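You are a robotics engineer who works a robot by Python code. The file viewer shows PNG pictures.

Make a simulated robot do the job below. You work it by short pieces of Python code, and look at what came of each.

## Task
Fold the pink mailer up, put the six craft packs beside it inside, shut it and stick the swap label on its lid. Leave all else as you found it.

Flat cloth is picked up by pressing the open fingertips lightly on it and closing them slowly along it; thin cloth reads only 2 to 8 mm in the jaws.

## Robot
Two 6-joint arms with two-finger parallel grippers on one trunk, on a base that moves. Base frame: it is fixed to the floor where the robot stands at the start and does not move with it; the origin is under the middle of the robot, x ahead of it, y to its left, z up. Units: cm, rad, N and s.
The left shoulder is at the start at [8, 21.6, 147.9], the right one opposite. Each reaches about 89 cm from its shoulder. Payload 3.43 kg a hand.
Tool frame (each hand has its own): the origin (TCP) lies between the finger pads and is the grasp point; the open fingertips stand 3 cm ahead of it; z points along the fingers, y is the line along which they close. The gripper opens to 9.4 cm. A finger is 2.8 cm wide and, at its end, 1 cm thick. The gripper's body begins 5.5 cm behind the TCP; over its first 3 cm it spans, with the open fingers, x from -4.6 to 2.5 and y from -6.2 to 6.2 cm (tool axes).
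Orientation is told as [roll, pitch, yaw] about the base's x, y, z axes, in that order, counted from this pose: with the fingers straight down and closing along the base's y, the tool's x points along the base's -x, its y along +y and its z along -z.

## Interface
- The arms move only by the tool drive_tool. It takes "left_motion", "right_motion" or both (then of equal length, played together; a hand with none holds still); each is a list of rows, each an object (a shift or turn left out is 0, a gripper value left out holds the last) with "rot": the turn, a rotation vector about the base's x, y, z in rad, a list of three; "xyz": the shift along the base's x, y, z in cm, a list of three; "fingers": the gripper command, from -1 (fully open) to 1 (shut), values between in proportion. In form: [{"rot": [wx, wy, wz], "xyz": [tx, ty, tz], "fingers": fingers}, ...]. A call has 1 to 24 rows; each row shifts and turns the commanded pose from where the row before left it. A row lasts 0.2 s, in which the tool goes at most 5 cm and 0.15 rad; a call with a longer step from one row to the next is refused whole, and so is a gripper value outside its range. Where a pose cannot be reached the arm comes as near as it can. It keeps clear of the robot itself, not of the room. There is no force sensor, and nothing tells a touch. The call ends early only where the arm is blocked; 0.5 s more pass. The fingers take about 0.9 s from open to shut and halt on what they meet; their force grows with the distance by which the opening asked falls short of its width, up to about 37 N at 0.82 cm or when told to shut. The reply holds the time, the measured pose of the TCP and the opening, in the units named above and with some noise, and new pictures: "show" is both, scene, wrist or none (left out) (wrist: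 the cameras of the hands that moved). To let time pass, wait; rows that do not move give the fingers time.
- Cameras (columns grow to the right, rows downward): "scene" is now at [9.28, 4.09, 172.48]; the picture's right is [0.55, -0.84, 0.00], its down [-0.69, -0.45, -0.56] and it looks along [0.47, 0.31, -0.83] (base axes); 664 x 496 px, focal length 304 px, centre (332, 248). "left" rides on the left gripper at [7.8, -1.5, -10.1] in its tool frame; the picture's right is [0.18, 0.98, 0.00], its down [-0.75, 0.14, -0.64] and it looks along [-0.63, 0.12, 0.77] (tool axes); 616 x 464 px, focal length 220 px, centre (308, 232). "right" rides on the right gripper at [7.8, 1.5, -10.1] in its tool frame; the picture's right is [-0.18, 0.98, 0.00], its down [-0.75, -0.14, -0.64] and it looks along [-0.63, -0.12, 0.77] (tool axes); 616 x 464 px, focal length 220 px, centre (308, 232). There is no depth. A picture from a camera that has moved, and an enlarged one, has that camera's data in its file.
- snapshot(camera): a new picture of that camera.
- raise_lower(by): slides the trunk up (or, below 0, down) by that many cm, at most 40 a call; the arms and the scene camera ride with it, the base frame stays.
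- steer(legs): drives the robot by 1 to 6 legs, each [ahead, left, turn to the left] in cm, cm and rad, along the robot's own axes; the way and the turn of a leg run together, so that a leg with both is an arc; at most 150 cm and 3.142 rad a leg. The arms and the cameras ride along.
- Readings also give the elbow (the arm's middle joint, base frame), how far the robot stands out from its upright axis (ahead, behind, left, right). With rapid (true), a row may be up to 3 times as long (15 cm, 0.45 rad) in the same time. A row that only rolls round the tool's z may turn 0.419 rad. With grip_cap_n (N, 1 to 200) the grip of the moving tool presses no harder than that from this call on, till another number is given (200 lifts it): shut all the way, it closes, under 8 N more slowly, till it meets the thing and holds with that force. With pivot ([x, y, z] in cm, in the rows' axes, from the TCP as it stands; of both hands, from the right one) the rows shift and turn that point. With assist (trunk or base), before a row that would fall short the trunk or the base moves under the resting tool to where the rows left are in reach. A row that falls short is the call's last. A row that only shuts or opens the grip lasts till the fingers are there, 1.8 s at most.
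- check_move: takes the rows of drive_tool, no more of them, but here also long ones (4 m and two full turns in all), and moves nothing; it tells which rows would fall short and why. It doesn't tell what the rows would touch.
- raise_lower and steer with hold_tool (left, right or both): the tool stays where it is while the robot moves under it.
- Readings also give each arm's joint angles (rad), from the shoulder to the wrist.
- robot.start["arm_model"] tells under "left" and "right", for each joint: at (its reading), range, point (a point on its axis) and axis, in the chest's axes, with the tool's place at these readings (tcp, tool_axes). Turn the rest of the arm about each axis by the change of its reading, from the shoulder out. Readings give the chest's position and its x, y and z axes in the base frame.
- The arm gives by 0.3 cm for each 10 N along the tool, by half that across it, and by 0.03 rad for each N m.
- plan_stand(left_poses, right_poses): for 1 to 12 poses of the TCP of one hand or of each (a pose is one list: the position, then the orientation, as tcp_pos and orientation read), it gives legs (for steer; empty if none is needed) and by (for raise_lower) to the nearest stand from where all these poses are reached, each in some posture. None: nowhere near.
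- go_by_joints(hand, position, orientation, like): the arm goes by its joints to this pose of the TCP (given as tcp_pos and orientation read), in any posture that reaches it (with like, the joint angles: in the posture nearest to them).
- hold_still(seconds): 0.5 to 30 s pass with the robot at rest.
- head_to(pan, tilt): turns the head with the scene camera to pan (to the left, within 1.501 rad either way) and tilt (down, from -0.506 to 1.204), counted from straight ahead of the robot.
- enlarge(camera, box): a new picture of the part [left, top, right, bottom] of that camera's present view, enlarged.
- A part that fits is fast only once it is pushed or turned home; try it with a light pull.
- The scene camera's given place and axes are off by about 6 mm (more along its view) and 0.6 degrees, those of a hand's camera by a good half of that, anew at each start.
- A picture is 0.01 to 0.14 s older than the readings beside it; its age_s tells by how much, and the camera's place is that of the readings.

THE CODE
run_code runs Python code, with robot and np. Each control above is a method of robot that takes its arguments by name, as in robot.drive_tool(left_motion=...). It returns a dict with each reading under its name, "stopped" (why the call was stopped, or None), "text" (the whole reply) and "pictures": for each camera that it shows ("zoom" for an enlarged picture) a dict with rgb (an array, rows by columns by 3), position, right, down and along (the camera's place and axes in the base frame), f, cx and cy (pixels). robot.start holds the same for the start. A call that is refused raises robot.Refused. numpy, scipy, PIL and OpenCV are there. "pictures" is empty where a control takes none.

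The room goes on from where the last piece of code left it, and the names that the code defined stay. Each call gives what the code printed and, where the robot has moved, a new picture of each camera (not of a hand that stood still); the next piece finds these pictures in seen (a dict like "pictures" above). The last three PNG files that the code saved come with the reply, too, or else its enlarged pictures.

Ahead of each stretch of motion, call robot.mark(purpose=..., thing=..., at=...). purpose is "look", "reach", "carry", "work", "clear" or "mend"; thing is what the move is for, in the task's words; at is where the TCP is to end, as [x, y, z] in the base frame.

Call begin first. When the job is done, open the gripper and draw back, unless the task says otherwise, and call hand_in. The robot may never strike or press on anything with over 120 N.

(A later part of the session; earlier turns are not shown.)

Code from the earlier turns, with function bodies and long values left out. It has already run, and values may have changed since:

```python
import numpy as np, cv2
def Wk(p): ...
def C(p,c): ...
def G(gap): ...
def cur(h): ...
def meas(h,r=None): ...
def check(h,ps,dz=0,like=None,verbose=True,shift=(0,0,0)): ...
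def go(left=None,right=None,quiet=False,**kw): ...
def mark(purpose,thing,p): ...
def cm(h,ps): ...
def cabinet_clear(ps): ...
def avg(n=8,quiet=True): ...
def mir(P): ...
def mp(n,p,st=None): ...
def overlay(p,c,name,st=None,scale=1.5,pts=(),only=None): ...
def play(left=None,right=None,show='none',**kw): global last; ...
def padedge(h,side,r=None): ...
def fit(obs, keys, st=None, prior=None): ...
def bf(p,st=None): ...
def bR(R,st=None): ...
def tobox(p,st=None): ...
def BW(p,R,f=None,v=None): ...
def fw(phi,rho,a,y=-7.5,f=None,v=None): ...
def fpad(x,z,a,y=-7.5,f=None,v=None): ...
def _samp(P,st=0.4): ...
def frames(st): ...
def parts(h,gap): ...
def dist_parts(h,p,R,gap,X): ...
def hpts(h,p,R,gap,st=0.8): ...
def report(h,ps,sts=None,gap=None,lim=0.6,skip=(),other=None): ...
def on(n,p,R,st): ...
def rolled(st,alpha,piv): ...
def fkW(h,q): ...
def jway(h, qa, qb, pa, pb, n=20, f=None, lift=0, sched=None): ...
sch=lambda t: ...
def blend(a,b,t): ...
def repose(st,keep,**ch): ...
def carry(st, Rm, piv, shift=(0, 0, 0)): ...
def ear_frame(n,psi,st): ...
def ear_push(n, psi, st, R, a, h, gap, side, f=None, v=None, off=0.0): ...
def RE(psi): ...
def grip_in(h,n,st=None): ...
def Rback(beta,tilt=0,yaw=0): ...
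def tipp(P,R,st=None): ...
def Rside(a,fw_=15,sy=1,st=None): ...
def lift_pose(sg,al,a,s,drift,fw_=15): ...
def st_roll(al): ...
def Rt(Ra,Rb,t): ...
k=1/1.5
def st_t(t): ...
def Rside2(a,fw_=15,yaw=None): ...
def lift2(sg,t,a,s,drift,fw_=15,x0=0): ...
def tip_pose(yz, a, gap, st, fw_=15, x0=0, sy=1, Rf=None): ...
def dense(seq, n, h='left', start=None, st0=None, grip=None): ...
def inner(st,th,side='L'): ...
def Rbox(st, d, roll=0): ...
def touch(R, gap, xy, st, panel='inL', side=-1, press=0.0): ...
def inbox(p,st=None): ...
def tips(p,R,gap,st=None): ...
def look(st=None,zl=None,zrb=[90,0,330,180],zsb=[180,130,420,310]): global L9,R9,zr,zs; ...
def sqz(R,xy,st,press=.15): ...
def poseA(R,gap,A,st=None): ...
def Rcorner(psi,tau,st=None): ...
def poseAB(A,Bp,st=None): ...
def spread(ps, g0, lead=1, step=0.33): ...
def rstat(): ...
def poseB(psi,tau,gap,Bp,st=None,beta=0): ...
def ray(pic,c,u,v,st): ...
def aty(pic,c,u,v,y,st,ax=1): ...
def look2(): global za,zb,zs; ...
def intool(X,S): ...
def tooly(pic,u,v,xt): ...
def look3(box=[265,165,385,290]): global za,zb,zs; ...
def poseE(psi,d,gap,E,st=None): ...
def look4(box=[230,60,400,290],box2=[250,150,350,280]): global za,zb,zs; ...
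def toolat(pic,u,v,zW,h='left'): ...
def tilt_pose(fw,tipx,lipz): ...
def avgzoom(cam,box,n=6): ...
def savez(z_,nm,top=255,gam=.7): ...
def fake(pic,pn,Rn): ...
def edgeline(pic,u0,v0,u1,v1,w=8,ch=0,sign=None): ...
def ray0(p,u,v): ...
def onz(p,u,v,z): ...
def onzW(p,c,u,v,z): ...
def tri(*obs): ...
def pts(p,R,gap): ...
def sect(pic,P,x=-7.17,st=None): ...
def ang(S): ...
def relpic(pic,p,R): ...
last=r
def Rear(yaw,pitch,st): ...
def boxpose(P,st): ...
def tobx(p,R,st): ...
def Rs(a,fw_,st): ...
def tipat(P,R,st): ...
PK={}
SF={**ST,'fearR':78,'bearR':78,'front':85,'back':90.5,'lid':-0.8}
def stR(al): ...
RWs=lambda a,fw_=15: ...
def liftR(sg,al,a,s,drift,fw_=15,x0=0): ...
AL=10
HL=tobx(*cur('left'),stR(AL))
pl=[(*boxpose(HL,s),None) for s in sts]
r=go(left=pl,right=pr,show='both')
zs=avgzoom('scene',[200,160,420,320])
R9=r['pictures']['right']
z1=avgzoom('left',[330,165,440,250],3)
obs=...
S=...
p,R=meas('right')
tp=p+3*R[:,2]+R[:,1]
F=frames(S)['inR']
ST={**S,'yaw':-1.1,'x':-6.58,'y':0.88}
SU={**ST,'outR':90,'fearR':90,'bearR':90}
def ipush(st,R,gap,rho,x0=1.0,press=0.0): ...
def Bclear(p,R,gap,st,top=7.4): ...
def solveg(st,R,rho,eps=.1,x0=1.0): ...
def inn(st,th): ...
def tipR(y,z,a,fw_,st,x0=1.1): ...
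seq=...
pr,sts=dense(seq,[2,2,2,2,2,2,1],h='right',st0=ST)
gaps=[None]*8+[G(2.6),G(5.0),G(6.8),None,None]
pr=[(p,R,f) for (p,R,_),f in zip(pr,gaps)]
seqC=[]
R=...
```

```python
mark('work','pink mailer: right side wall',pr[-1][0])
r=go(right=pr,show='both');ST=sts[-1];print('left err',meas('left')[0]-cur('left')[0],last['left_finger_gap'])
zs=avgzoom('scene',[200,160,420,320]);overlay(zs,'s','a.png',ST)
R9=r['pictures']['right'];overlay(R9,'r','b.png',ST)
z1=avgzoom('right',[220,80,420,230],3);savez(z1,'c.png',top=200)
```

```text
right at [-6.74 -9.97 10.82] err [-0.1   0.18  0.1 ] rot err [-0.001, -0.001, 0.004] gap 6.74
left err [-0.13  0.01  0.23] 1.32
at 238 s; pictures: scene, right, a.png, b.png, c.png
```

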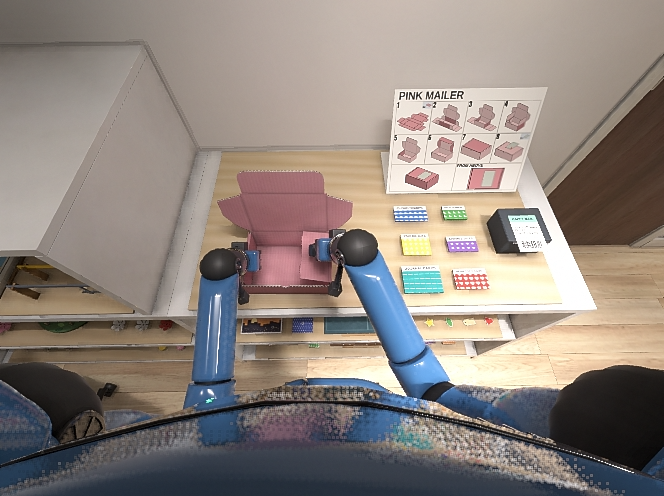

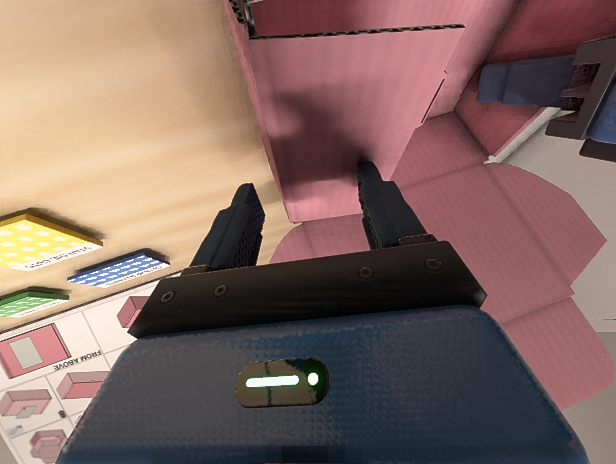

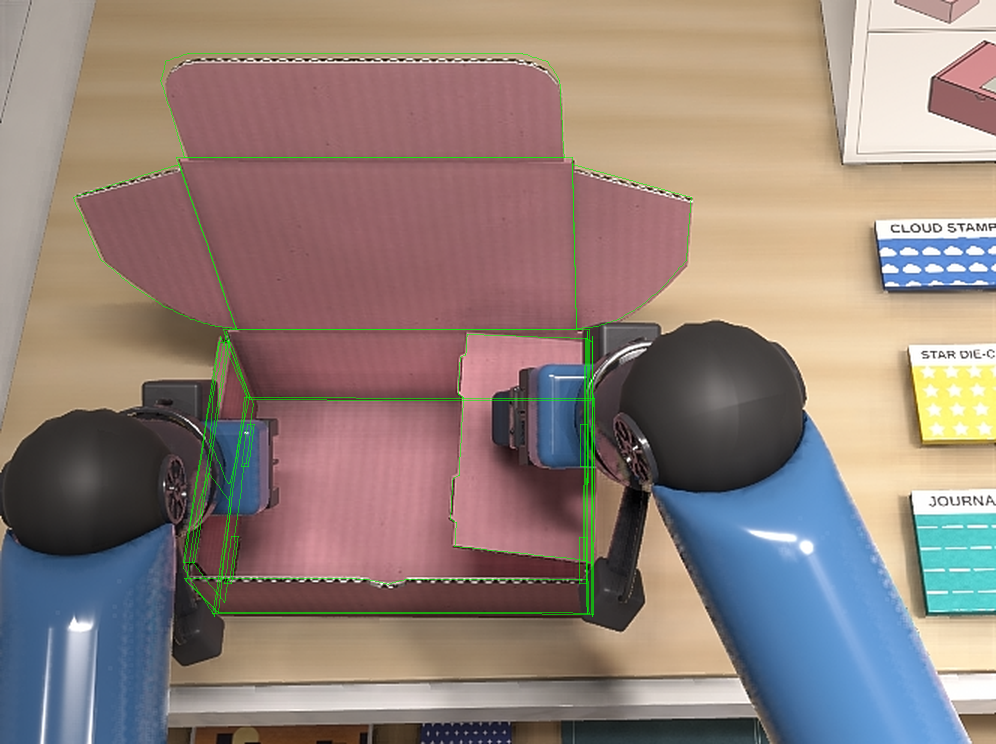

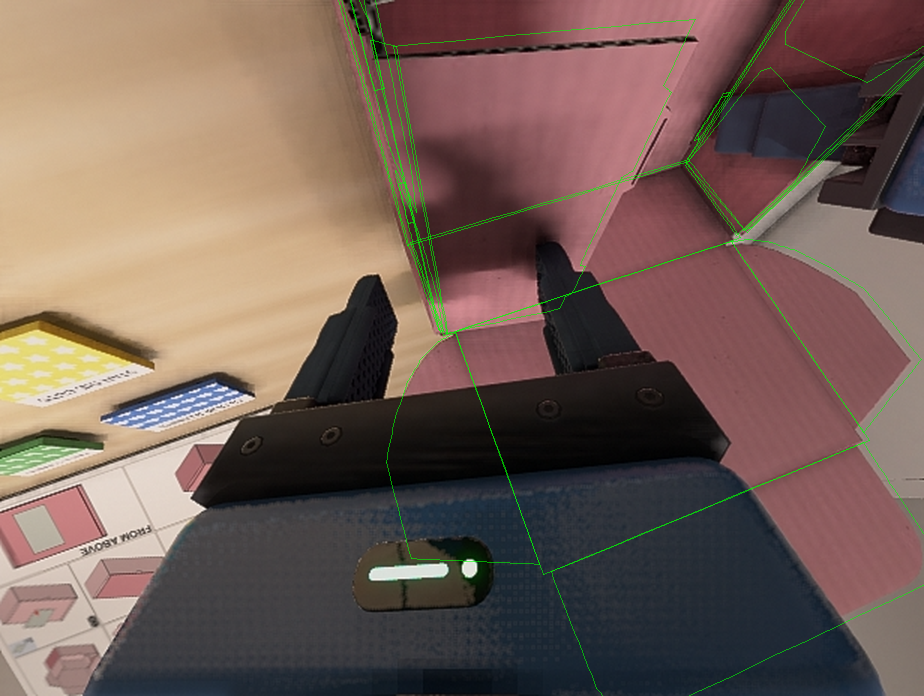

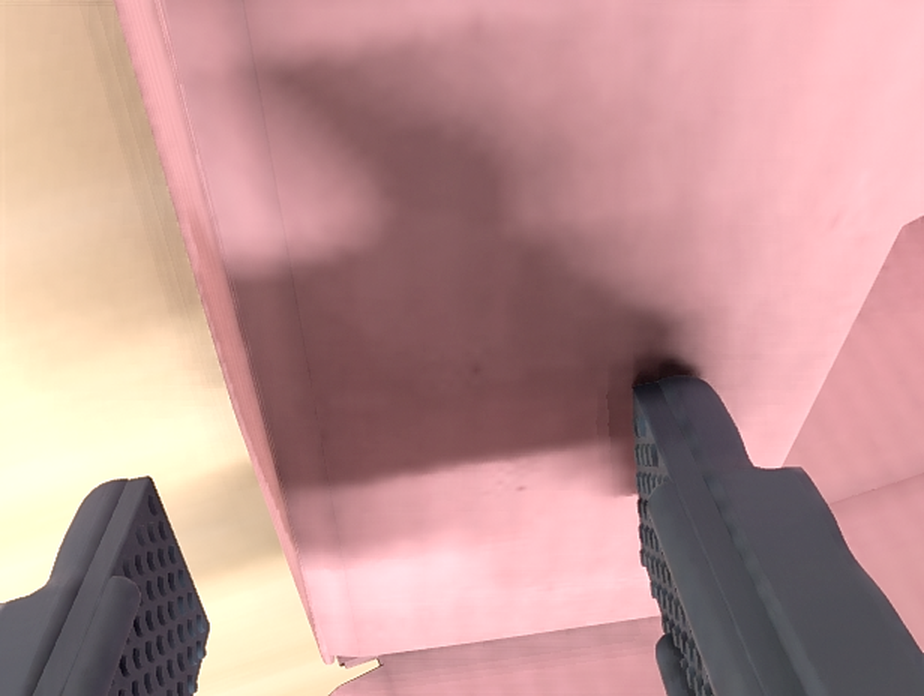

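```python
z1=avgzoom('right',[205,0,305,75],3);savez(z1,'c.png',top=170)
pr,sts=dense(seqC[:5],[2,2,2,2,2],h='right',st0=ST)
gk=[(1-q[2])/2*9.4 for q,s in seqC[:5]];print(gk)
gaps=[5.9,5.3,None,None,None,4.98,None,4.6,None,4.15]
pr=[(p+[0.08,-0.12,-0.08],R,None if g is None else G(g)) for (p,R,_),g in zip(pr,gaps)]
report('right',pr,sts,lim=1.0,other=[(*cur('left'),None)]);check('right',pr)
mark('work','pink mailer: right inner wall',pr[-1][0])
r=go(right=pr,show='both');ST=sts[-1];print('left err',meas('left')[0]-cur('left')[0],last['left_finger_gap'])
zs=avgzoom('scene',[200,160,420,320]);overlay(zs,'s','a.png',ST)
R9=r['pictures']['right'];overlay(R9,'r','b.png',ST)
```

```text
[5.280000000000088, 5.340000000000087, 5.040000000000093, 4.620000000000102, 4.160000000000112]
right near: f+/inR 0.0@3, f-/outR 0.3@5, f-/spR 0.4@1, F-/spR 0.5@5, F-/outR 0.5@5, f-/bearR 0.6@5, f-/fearR 0.8@5, F-/fearR 0.8@5, f-/inR 0.9@1, F+/inR 1.0@9, rail/inR 1.0@9, rail/spR 1.0@9
right rows 10 margin (np.float64(0.56), 'row', 0, 'joint', 4) max joint step 0.06 wrist dist 47.9 end q [-0.77  0.    0.    1.81 -0.52 -1.39  0.78]
right at [-7.58 -9.17  5.57] err [0.09 0.08 0.16] rot err [-0.008, -0.002, 0.007] gap 4.18
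left err [-0.12  0.01  0.23] 1.32
at 240 s; pictures: scene, right, c.png, a.png, b.png
```

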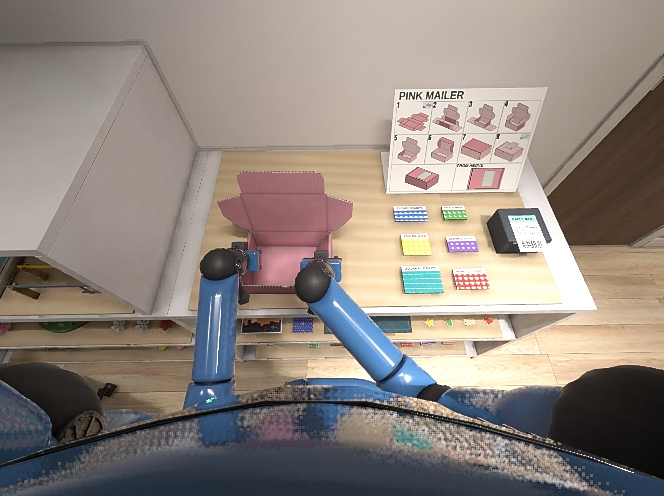

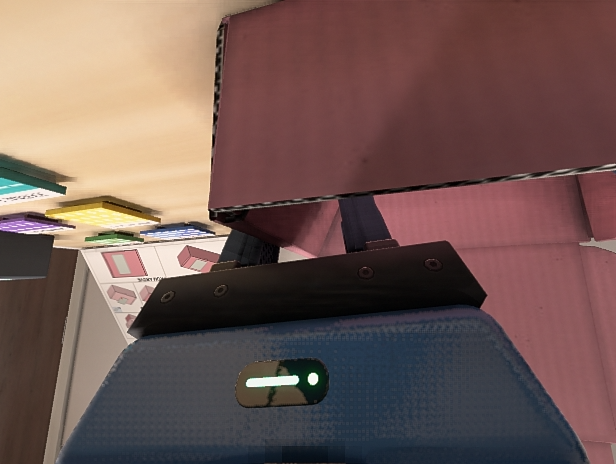

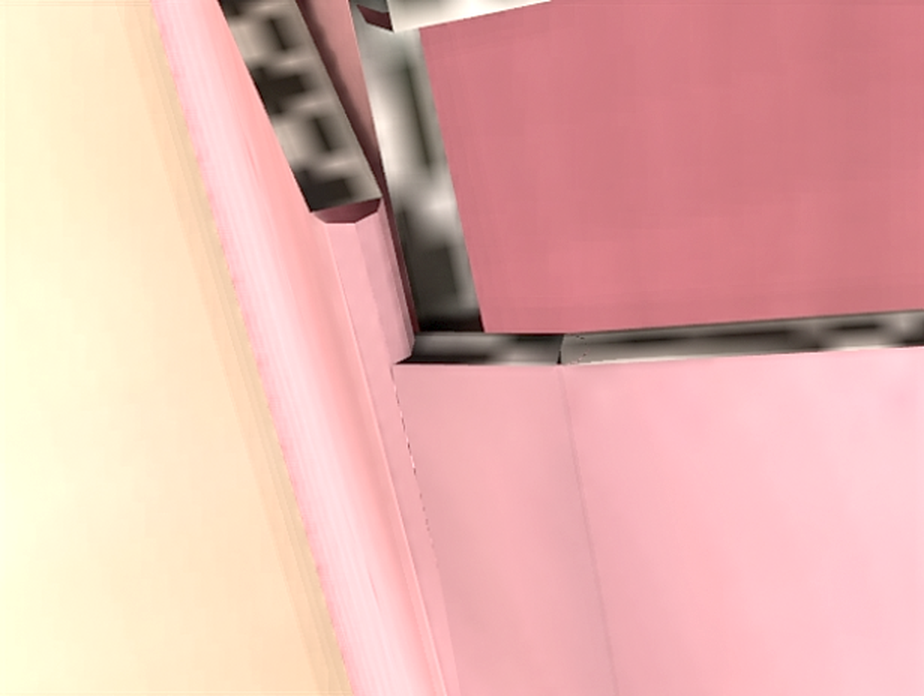

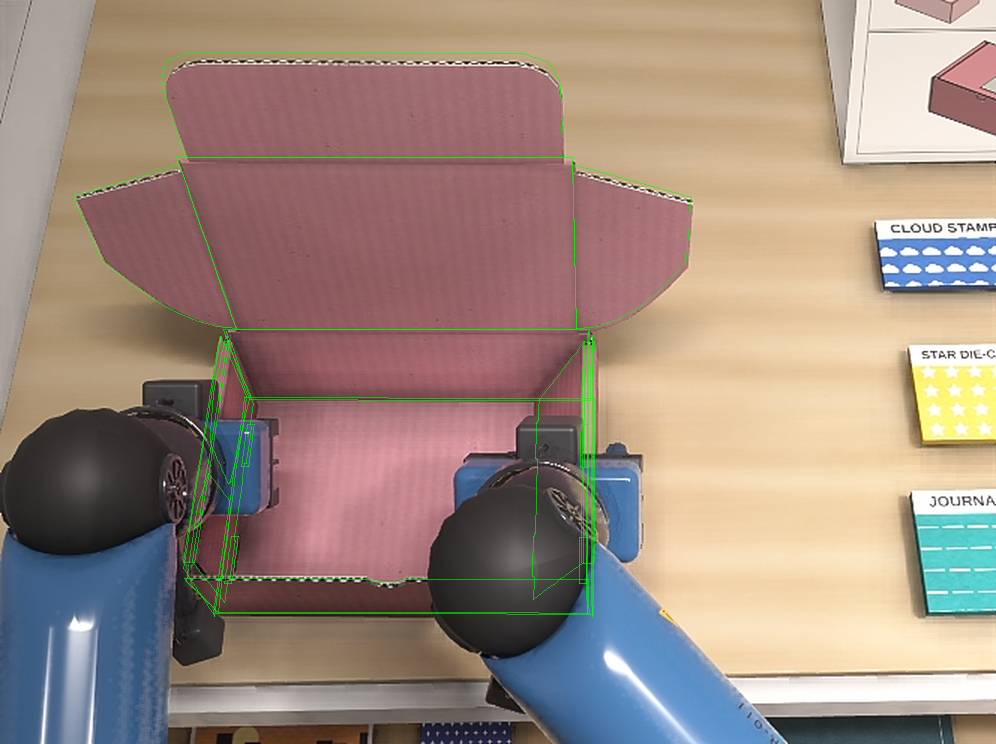

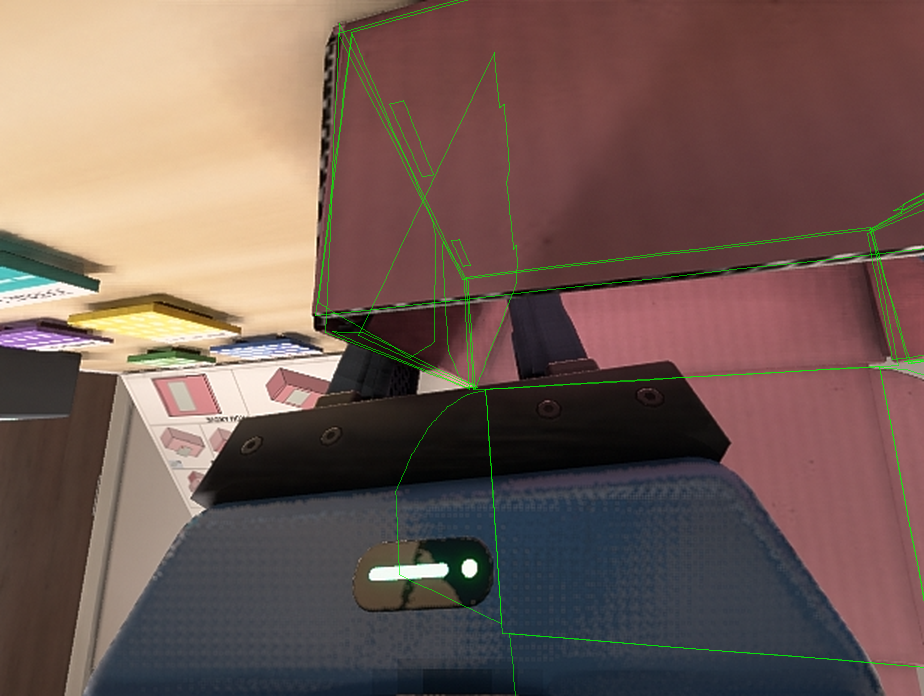

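```python
z1=avgzoom('right',[200,185,280,245],5);savez(z1,'a.png',top=150)
z2=avgzoom('scene',[305,222,345,262]);savez(z2,'b.png',gam=1)
def ptsR(p,R,gap,st=None):
    o={}
    for nm,q in {'A tip -x':(-1.4,gap/2,3),'A tip +x':(1.4,gap/2,3),'A rail':(0,gap/2-.23,.4),'B tip':(0,-gap/2,3),'B root-x':(-1.4,-gap/2+.23,-2.0),'B root+x':(1.4,-gap/2+.23,-4.8),'palm':(2.4,0,-5.65),'palm+':(2.4,1,-5.65)}.items():
        o[nm]=inbox(p+R@np.array(q),st)
    return o
[print(' ',a,b) for a,b in ptsR(*meas('right'),last['right_finger_gap']).items()]
PK['r4']=avgzoom('right',[0,150,230,270],3)
```

```text
A tip -x [ 2.24 -8.24  3.97]
  A tip +x [ 0.03 -8.27  2.25]
  A rail [-0.48 -8.26  5.16]
  B tip [  0.94 -12.42   3.43]
  B root-x [ -1.03 -11.73   8.19]
  B root+x [ -4.95 -11.51   8.66]
  palm [-6.17 -9.59  8.56]
  palm+ [-6.13 -8.6   8.49]
at 240 s; pictures: a.png, b.png
```

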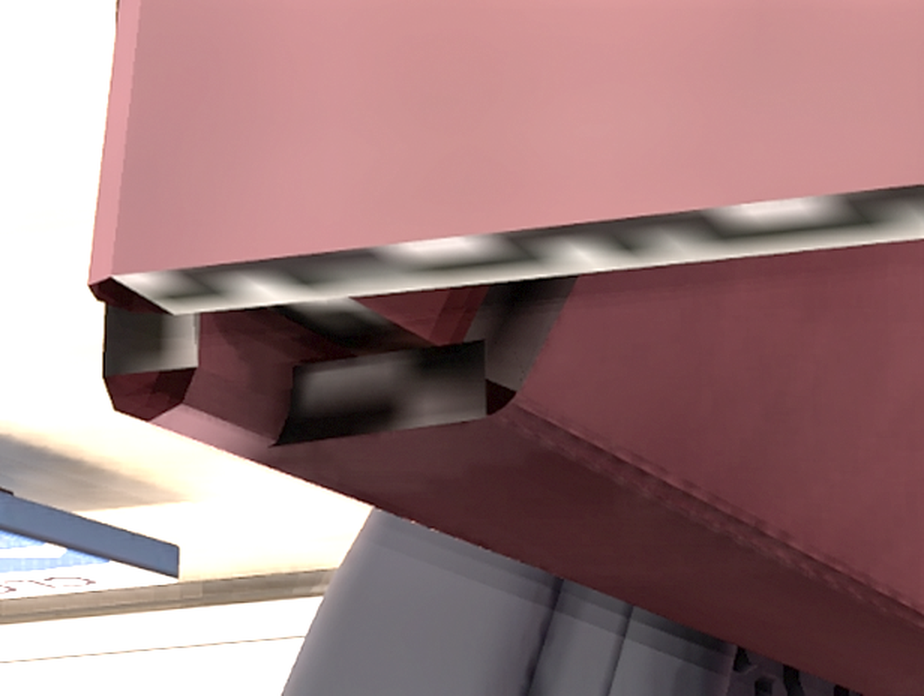

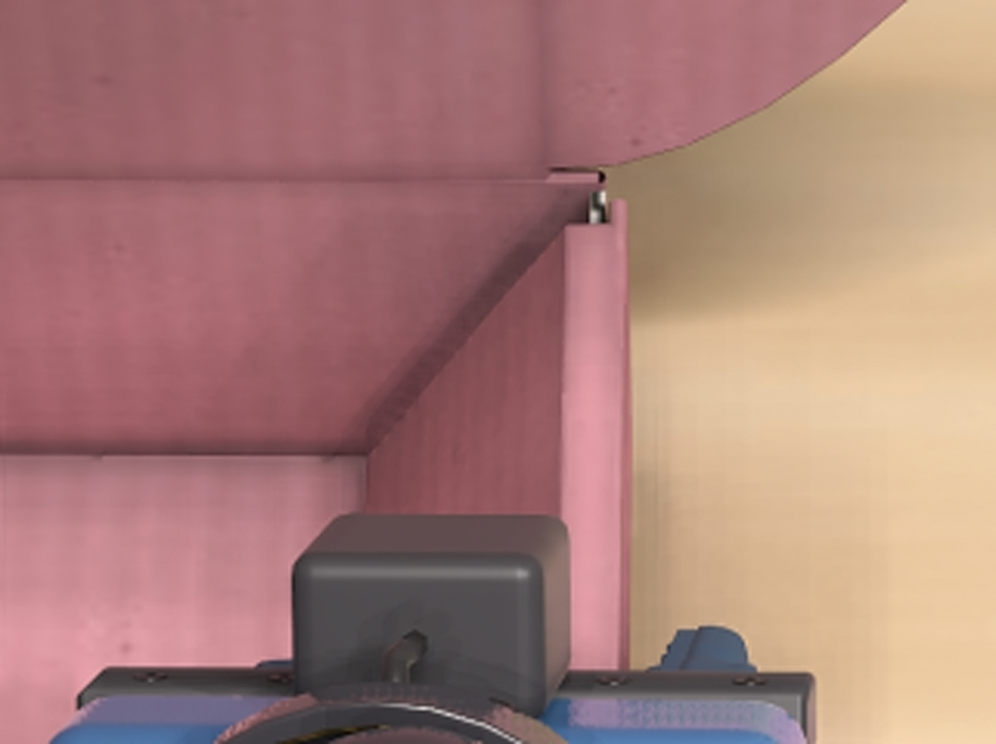

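```python
sq=[((seqC[5][0][0]+[0.08,-0.12,0.25],seqC[5][0][1],None),seqC[5][1]),((seqC[6][0][0]+[0.08,-0.15,0.5],seqC[6][0][1],None),seqC[6][1])]
pr,sts=dense(sq,[2,2],h='right',st0=ST)
pr=[(p,R,f) for (p,R,_),f in zip(pr,[G(3.75),G(3.3),G(2.7),1.0])];pr+=[(pr[-1][0],pr[-1][1],None)]*4
check('right',pr)
mark('work','pink mailer: right inner wall tabs',pr[-1][0])
r=go(right=pr,grip_cap_n=28);ST=sts[-1];print('left err',meas('left')[0]-cur('left')[0],last['left_finger_gap'])
[print(' ',a,b) for a,b in ptsR(*meas('right'),last['right_finger_gap']).items()]
z1=avgzoom('right',[215,205,305,275],5);savez(z1,'a.png',top=150)
z2=avgzoom('scene',[305,222,345,262]);savez(z2,'b.png',gam=1)
```

```text
right rows 8 margin (np.float64(0.59), 'row', 3, 'joint', 6) max joint step 0.03 wrist dist 48.4 end q [-0.78 -0.    0.    1.8  -0.59 -1.41  0.81]
right at [ -8.02 -10.4    5.41] err [-0.27  0.19  0.35] rot err [0.022, -0.002, 0.028] gap 1.69
left err [-0.1  -0.01  0.23] 1.32
  A tip -x [  1.8  -10.82   3.95]
  A tip +x [ -0.37 -10.84   2.18]
  A rail [ -0.93 -10.74   5.09]
  B tip [  0.59 -12.51   3.23]
  B root-x [ -1.44 -11.66   7.94]
  B root+x [ -5.36 -11.34   8.33]
  palm [ -6.63 -10.64   8.3 ]
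  palm+ [-6.56 -9.64  8.2 ]
at 242 s; pictures: scene, right, a.png, b.png
```

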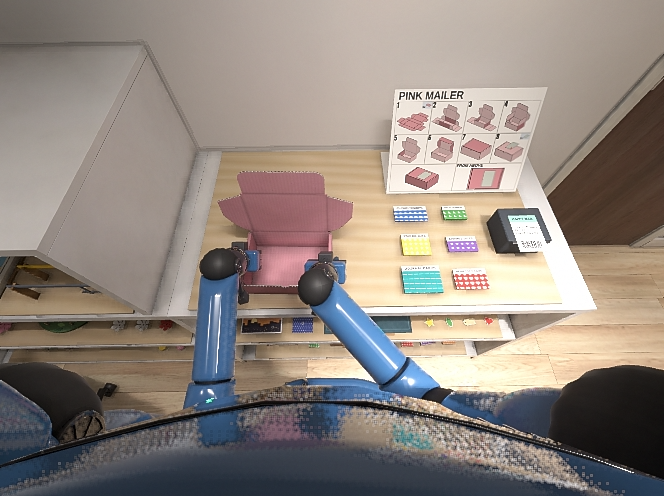

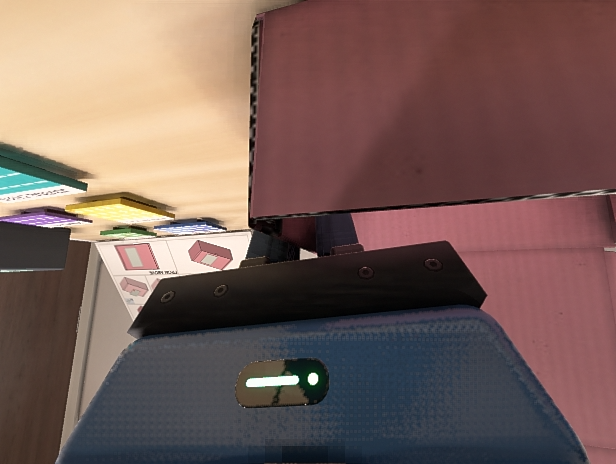

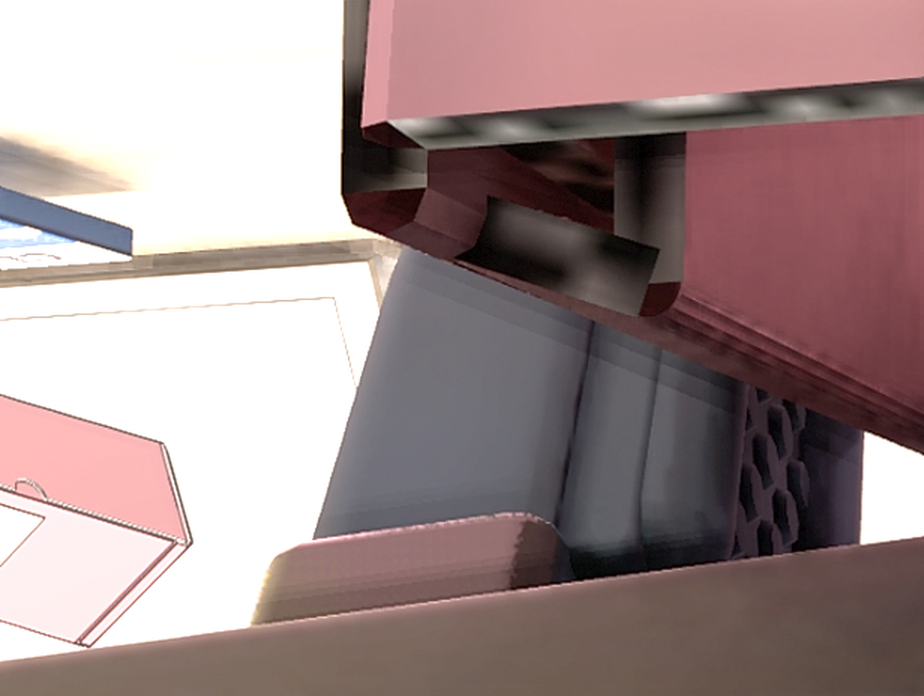

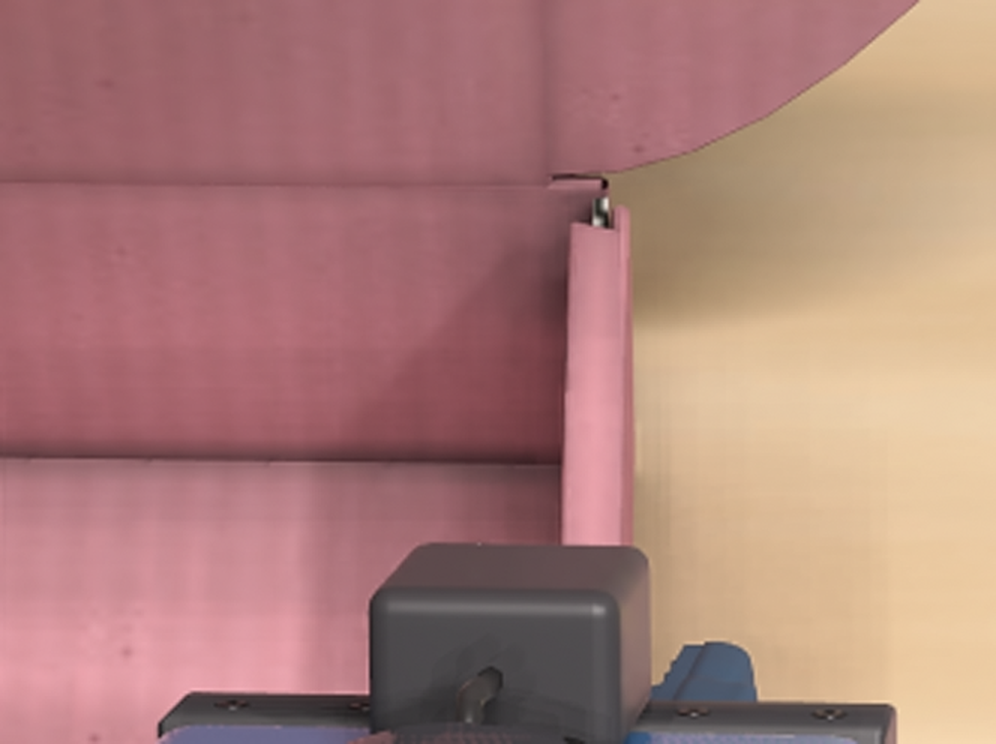

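```python
p0,R0_=cur('right');FAR=2.6
pr=[(p0+[0.1,0,dz],R0_,None) for dz in(-.5,-1.0,-1.4,-1.7,-1.7,-1.7)]
mark('work','pink mailer: right inner wall top',p0+[0,0,-.6])
r=go(right=pr,grip_cap_n=18);print('left err',meas('left')[0]-cur('left')[0],last['left_finger_gap'])
[print(' ',a,b) for a,b in ptsR(*meas('right'),last['right_finger_gap']).items()]
z1=avgzoom('right',[215,235,305,305],5);savez(z1,'a.png',top=150)
z2=avgzoom('scene',[305,222,345,262]);savez(z2,'b.png',gam=1)
```

```text
right at [ -7.82 -10.31   4.69] err [-0.17  0.27  1.33] rot err [0.029, 0.005, 0.032] gap 1.78
left err [-0.25  0.08  0.24] 1.32
  A tip -x [  2.   -10.66   3.21]
  A tip +x [ -0.19 -10.68   1.46]
  A rail [ -0.73 -10.6    4.37]
  B tip [  0.78 -12.44   2.5 ]
  B root-x [ -1.21 -11.63   7.23]
  B root+x [ -5.14 -11.33   7.65]
  palm [ -6.41 -10.58   7.62]
  palm+ [-6.34 -9.59  7.53]
at 243 s; pictures: scene, right, a.png, b.png
```

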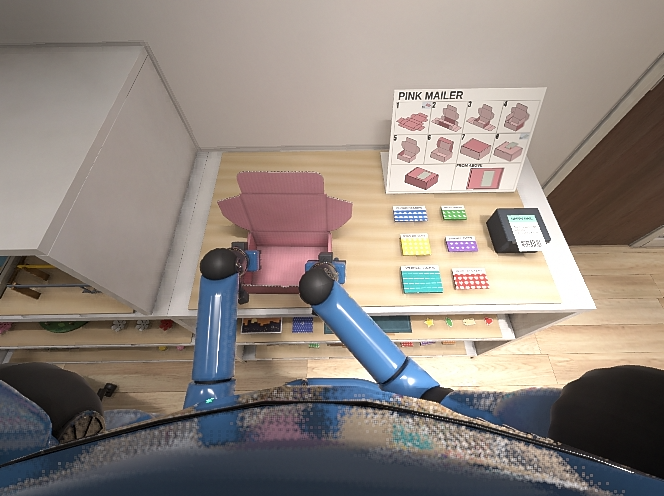

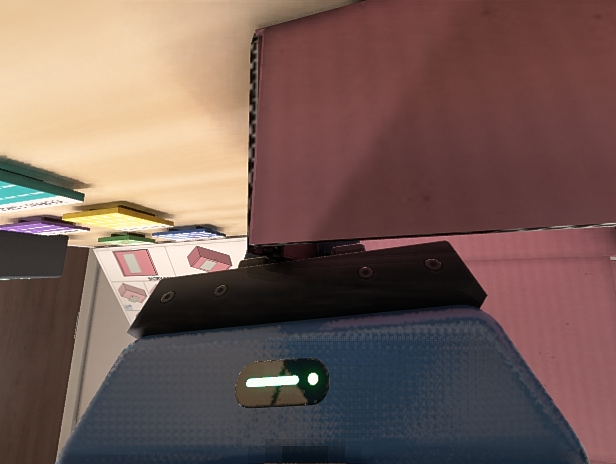

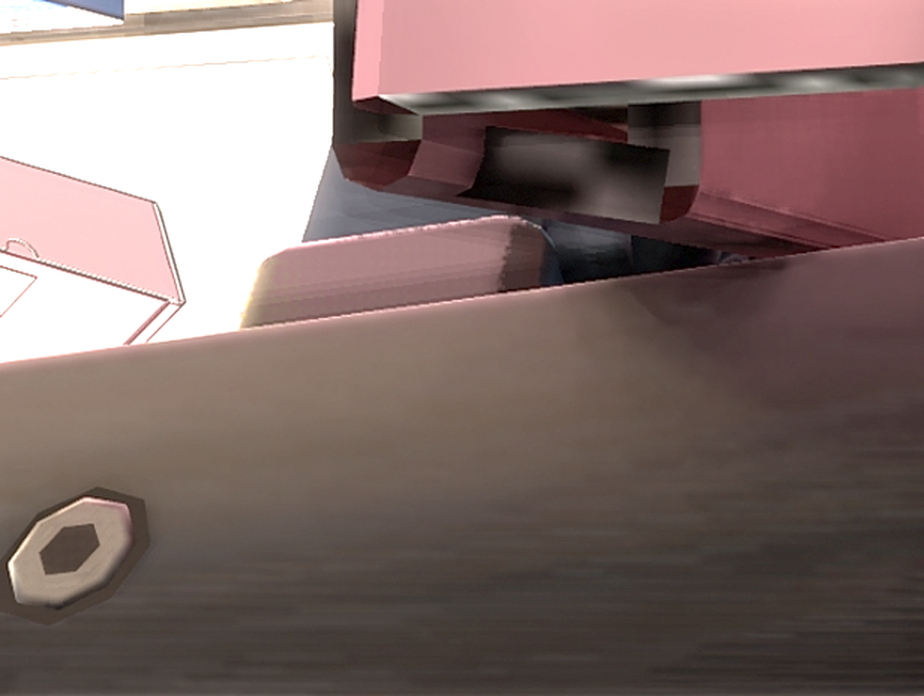

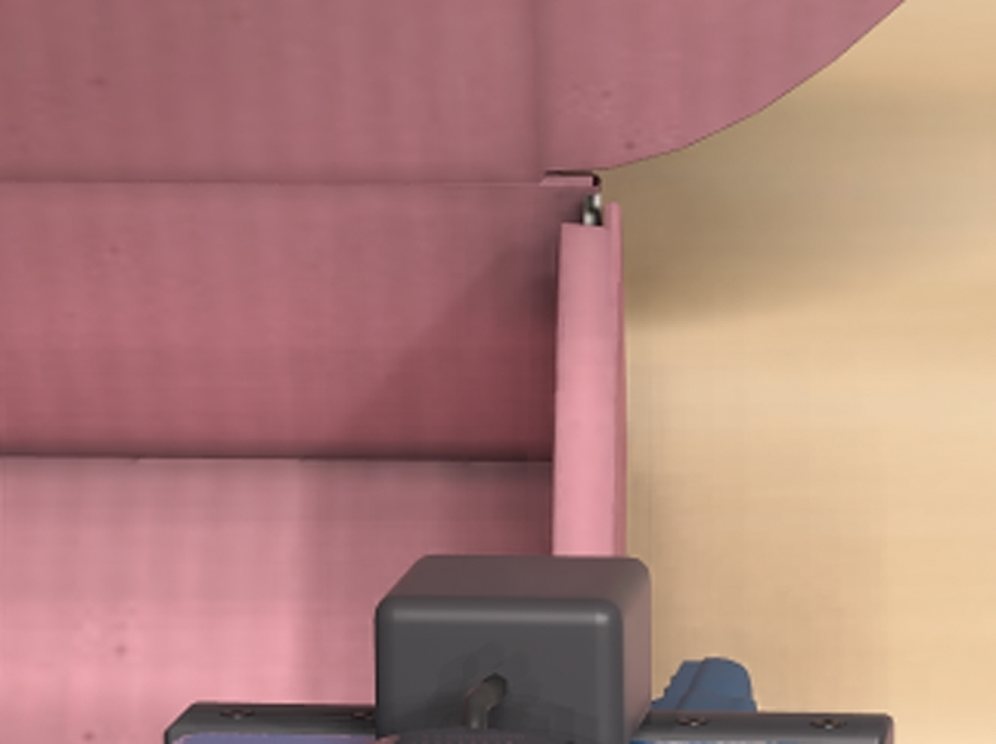

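```python
p0,R0_=cur('right');FAR=2.8
pr=[(p0+[0,0,dz],R0_,None) for dz in(-.45,-.85)]+[(p0+[0,0,-.85],R0_,None)]*6
mark('work','pink mailer: right inner wall top',meas('right')[0])
r=go(right=pr,grip_cap_n=18)
z1=avgzoom('right',[215,235,305,305],5);savez(z1,'a.png',top=150)
p0,R0_=cur('right')
r=go(right=[(p0,R0_,G(3.8))]+[(p0,R0_,None)]*2,grip_cap_n=200)
z1=avgzoom('right',[215,235,305,305],5);savez(z1,'b.png',top=150)
```

```text
right at [ -7.8  -10.41   4.21] err [-0.15  0.18  1.7 ] rot err [0.032, 0.023, 0.031] gap 1.78
right at [ -7.81 -10.36   4.05] err [-0.17  0.22  1.54] rot err [0.016, 0.045, 0.029] gap 3.76
at 247 s; pictures: scene, right, a.png, b.png
```

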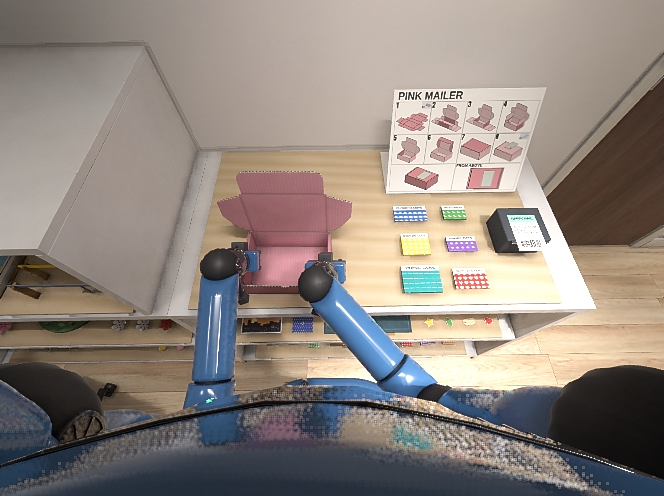

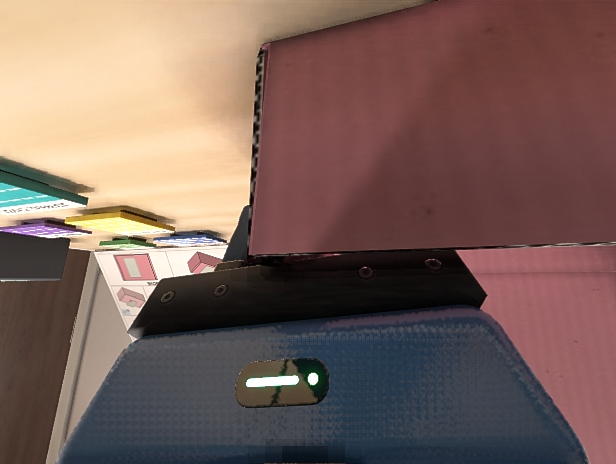

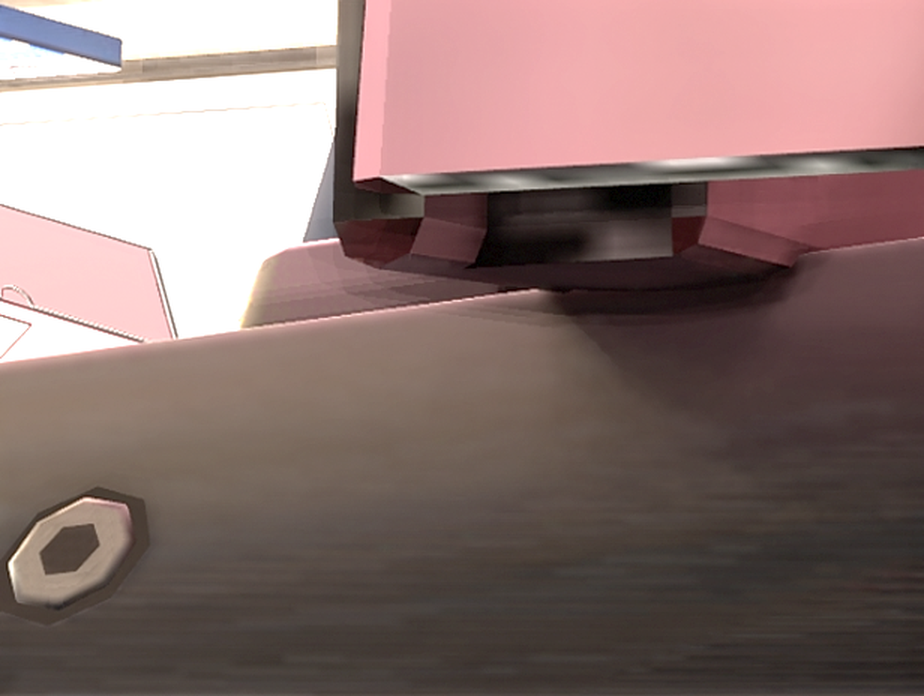

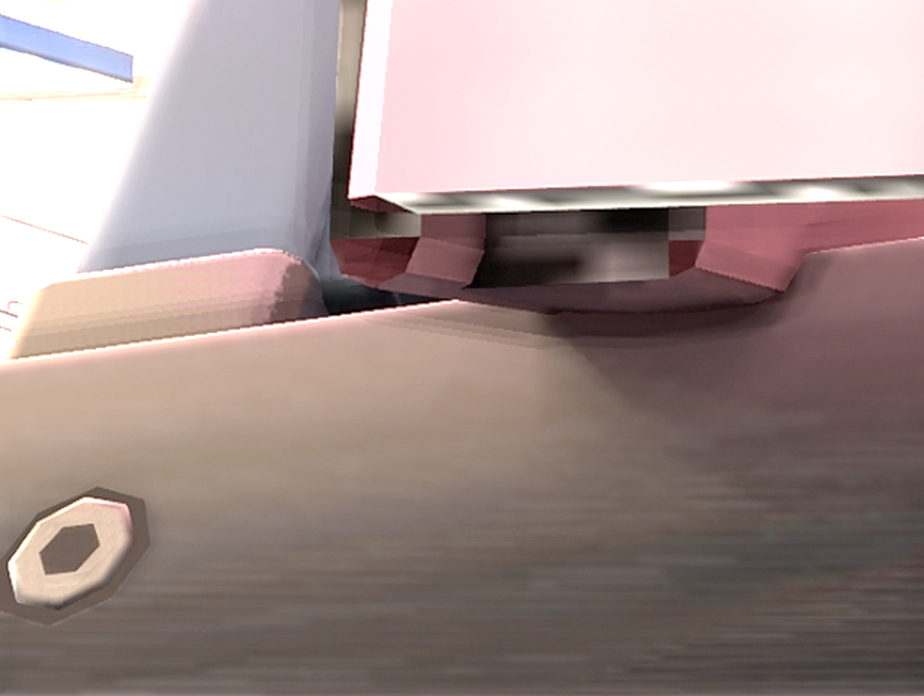

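```python
PK['s3']=avgzoom('scene',[385,195,505,305],8);savez(PK['s3'],'a.png',gam=1)
savez(PK['r4'],'b.png',gam=1)
PK['r5']=avgzoom('right',[60,185,240,265],5);savez(PK['r5'],'c.png',gam=1,top=240)
```

```text
at 247 s; pictures: a.png, b.png, c.png
```

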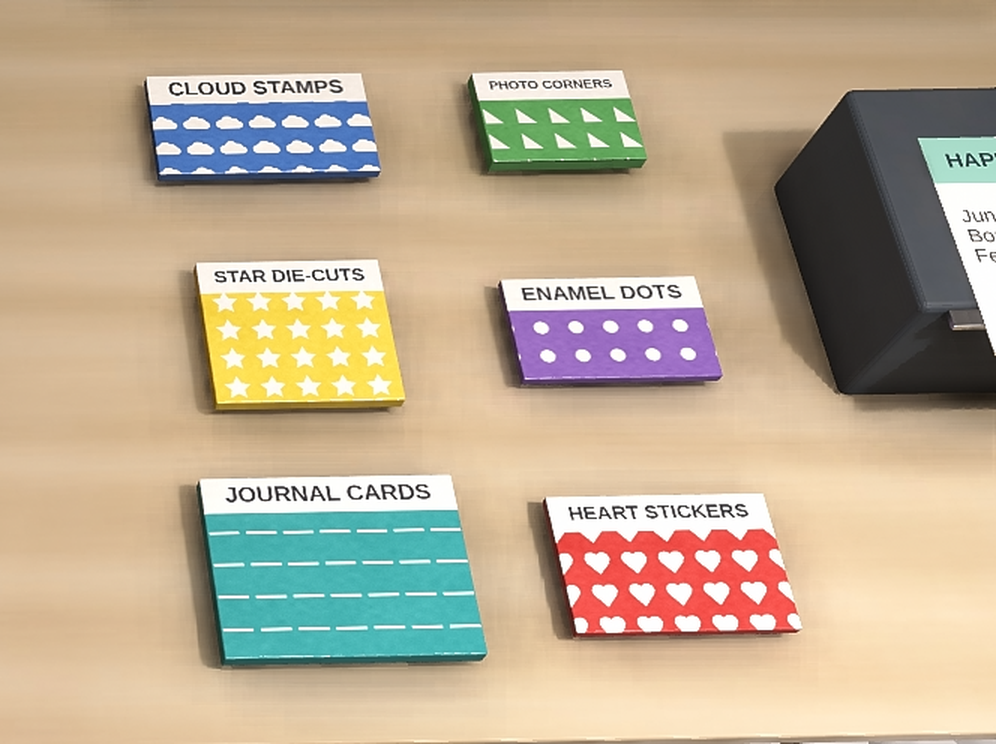

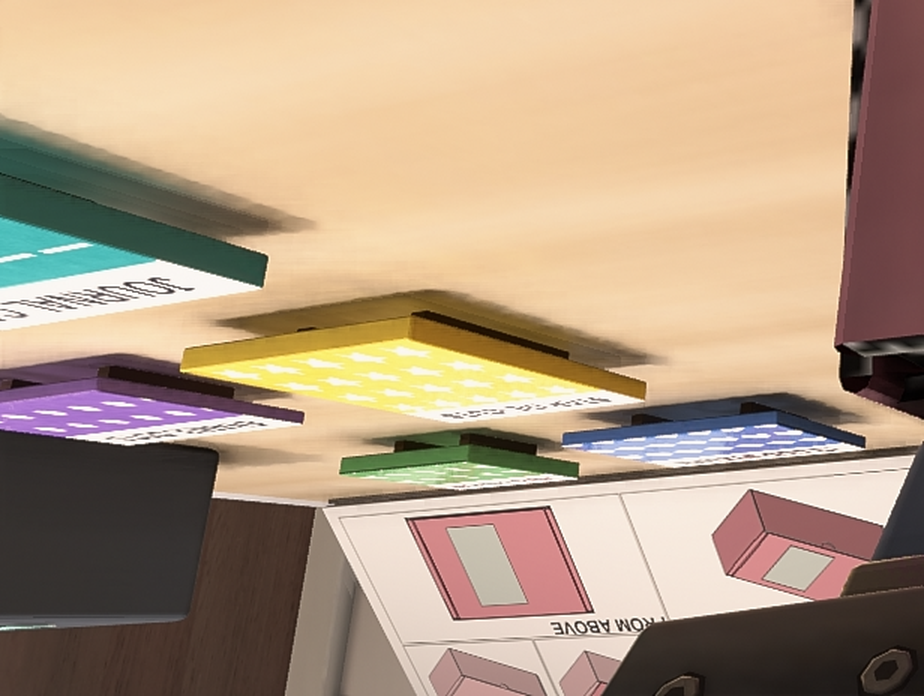

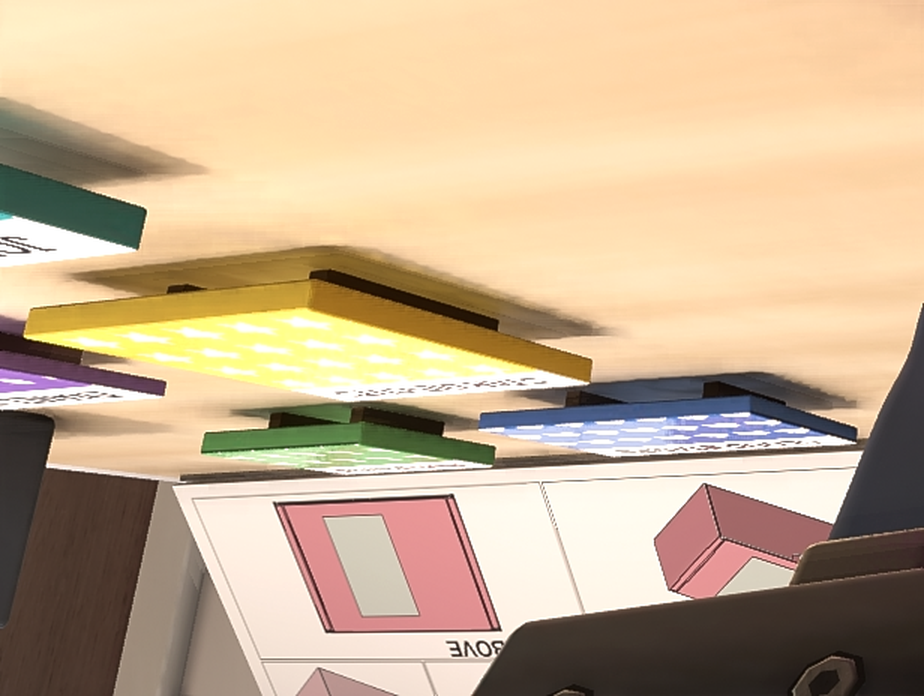

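```python
s3=C(PK['s3'],'s');r5=C(PK['r5'],'r')
SC={'cloud':[(147,76),(360,73),(381,171),(160,175)],'photo':[(472,71),(623,70),(646,159),(492,162)],'star':[(198,261),(378,259),(404,400),(217,403)],'enamel':[(501,277),(695,276),(722,375),(525,380)],'journal':[(200,478),(450,475),(487,654),(224,657)],'heart':[(546,496),(763,493),(802,628),(577,632)]}
RC5={'star':{0:((591,385),(593,360)),3:((310,308),(313,280)),2:((25,336),(29,309))},'cloud':{0:((856,441),(857,427)),3:((750,411),(751,395)),2:((480,429),(480,413))},'photo':{0:((494,466),(495,447)),3:((360,442),(360,420)),2:((203,451),(205,431))},'journal':{0:((140,249),(147,209))},'enamel':{0:((164,396),(165,380))}}
for n,d in RC5.items():
    for i,(t,b) in d.items():
        X,e=tri((s3,SC[n][i][0]*k,SC[n][i][1]*k),(r5,t[0]*k,t[1]*k));o,dd=ray0(r5,b[0]*k,b[1]*k);s=np.linalg.norm((X-o)[:2])/np.linalg.norm(dd[:2]);zb=Wk(o+dd*s)[2]
        print(n,i,Wk(X),e,'bottom',round(zb,2))
for n,P in SC.items():
    Q=np.array([onzW(PK['s3'],'s',u*k,v*k,1.5) for u,v in P]);print(n,Q.mean(0),'len y',np.linalg.norm(Q[0]-Q[1]).round(2),np.linalg.norm(Q[3]-Q[2]).round(2),'len x',np.linalg.norm(Q[0]-Q[3]).round(2),np.linalg.norm(Q[1]-Q[2]).round(2),'yaw',np.degrees(np.arctan2(-(Q[0]+Q[3]-Q[1]-Q[2])[0],(Q[0]+Q[3]-Q[1]-Q[2])[1])).round(1))
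savez(PK['r1'],'a.png',gam=1);savez(PK['r3'],'b.png',gam=1)
```

```text
star 0 [  3.72 -31.2    1.13] [0.11, 0.11] bottom 0.5
star 3 [ -3.3  -31.12   1.09] [0.12, 0.12] bottom 0.56
star 2 [ -3.29 -39.02   1.1 ] [0.13, 0.13] bottom 0.55
cloud 0 [ 13.92 -30.2    0.93] [0.07, 0.07] bottom 0.46
cloud 3 [  8.39 -30.11   0.96] [0.11, 0.11] bottom 0.5
cloud 2 [  8.47 -40.07   0.96] [0.15, 0.15] bottom 0.5
photo 0 [ 13.77 -45.18   1.17] [0.08, 0.08] bottom 0.49
photo 3 [  8.73 -45.12   1.11] [0.1, 0.1] bottom 0.42
photo 2 [  8.81 -52.1    1.07] [0.13, 0.13] bottom 0.42
journal 0 [ -6.85 -29.94   1.2 ] [0.11, 0.11] bottom 0.53
enamel 0 [  2.77 -44.43   0.87] [0.07, 0.07] bottom 0.44
cloud [ 10.69 -35.     1.5 ] len y 9.81 9.89 len x 5.5 5.46 yaw 0.0
photo [ 10.89 -48.49   1.5 ] len y 6.95 6.92 len x 5.08 4.97 yaw -0.2
star [ -0.14 -35.03   1.5 ] len y 7.85 7.85 len x 7.02 6.97 yaw -0.2
enamel [ -0.23 -48.36   1.5 ] len y 8.41 8.34 len x 5.1 4.9 yaw -0.1
journal [-11.03 -35.02   1.5 ] len y 10.27 10.32 len x 7.8 7.81 yaw -0.3
heart [-11.15 -48.34   1.5 ] len y 8.88 8.9 len x 5.93 5.9 yaw -0.1
at 247 s; pictures: a.png, b.png
```

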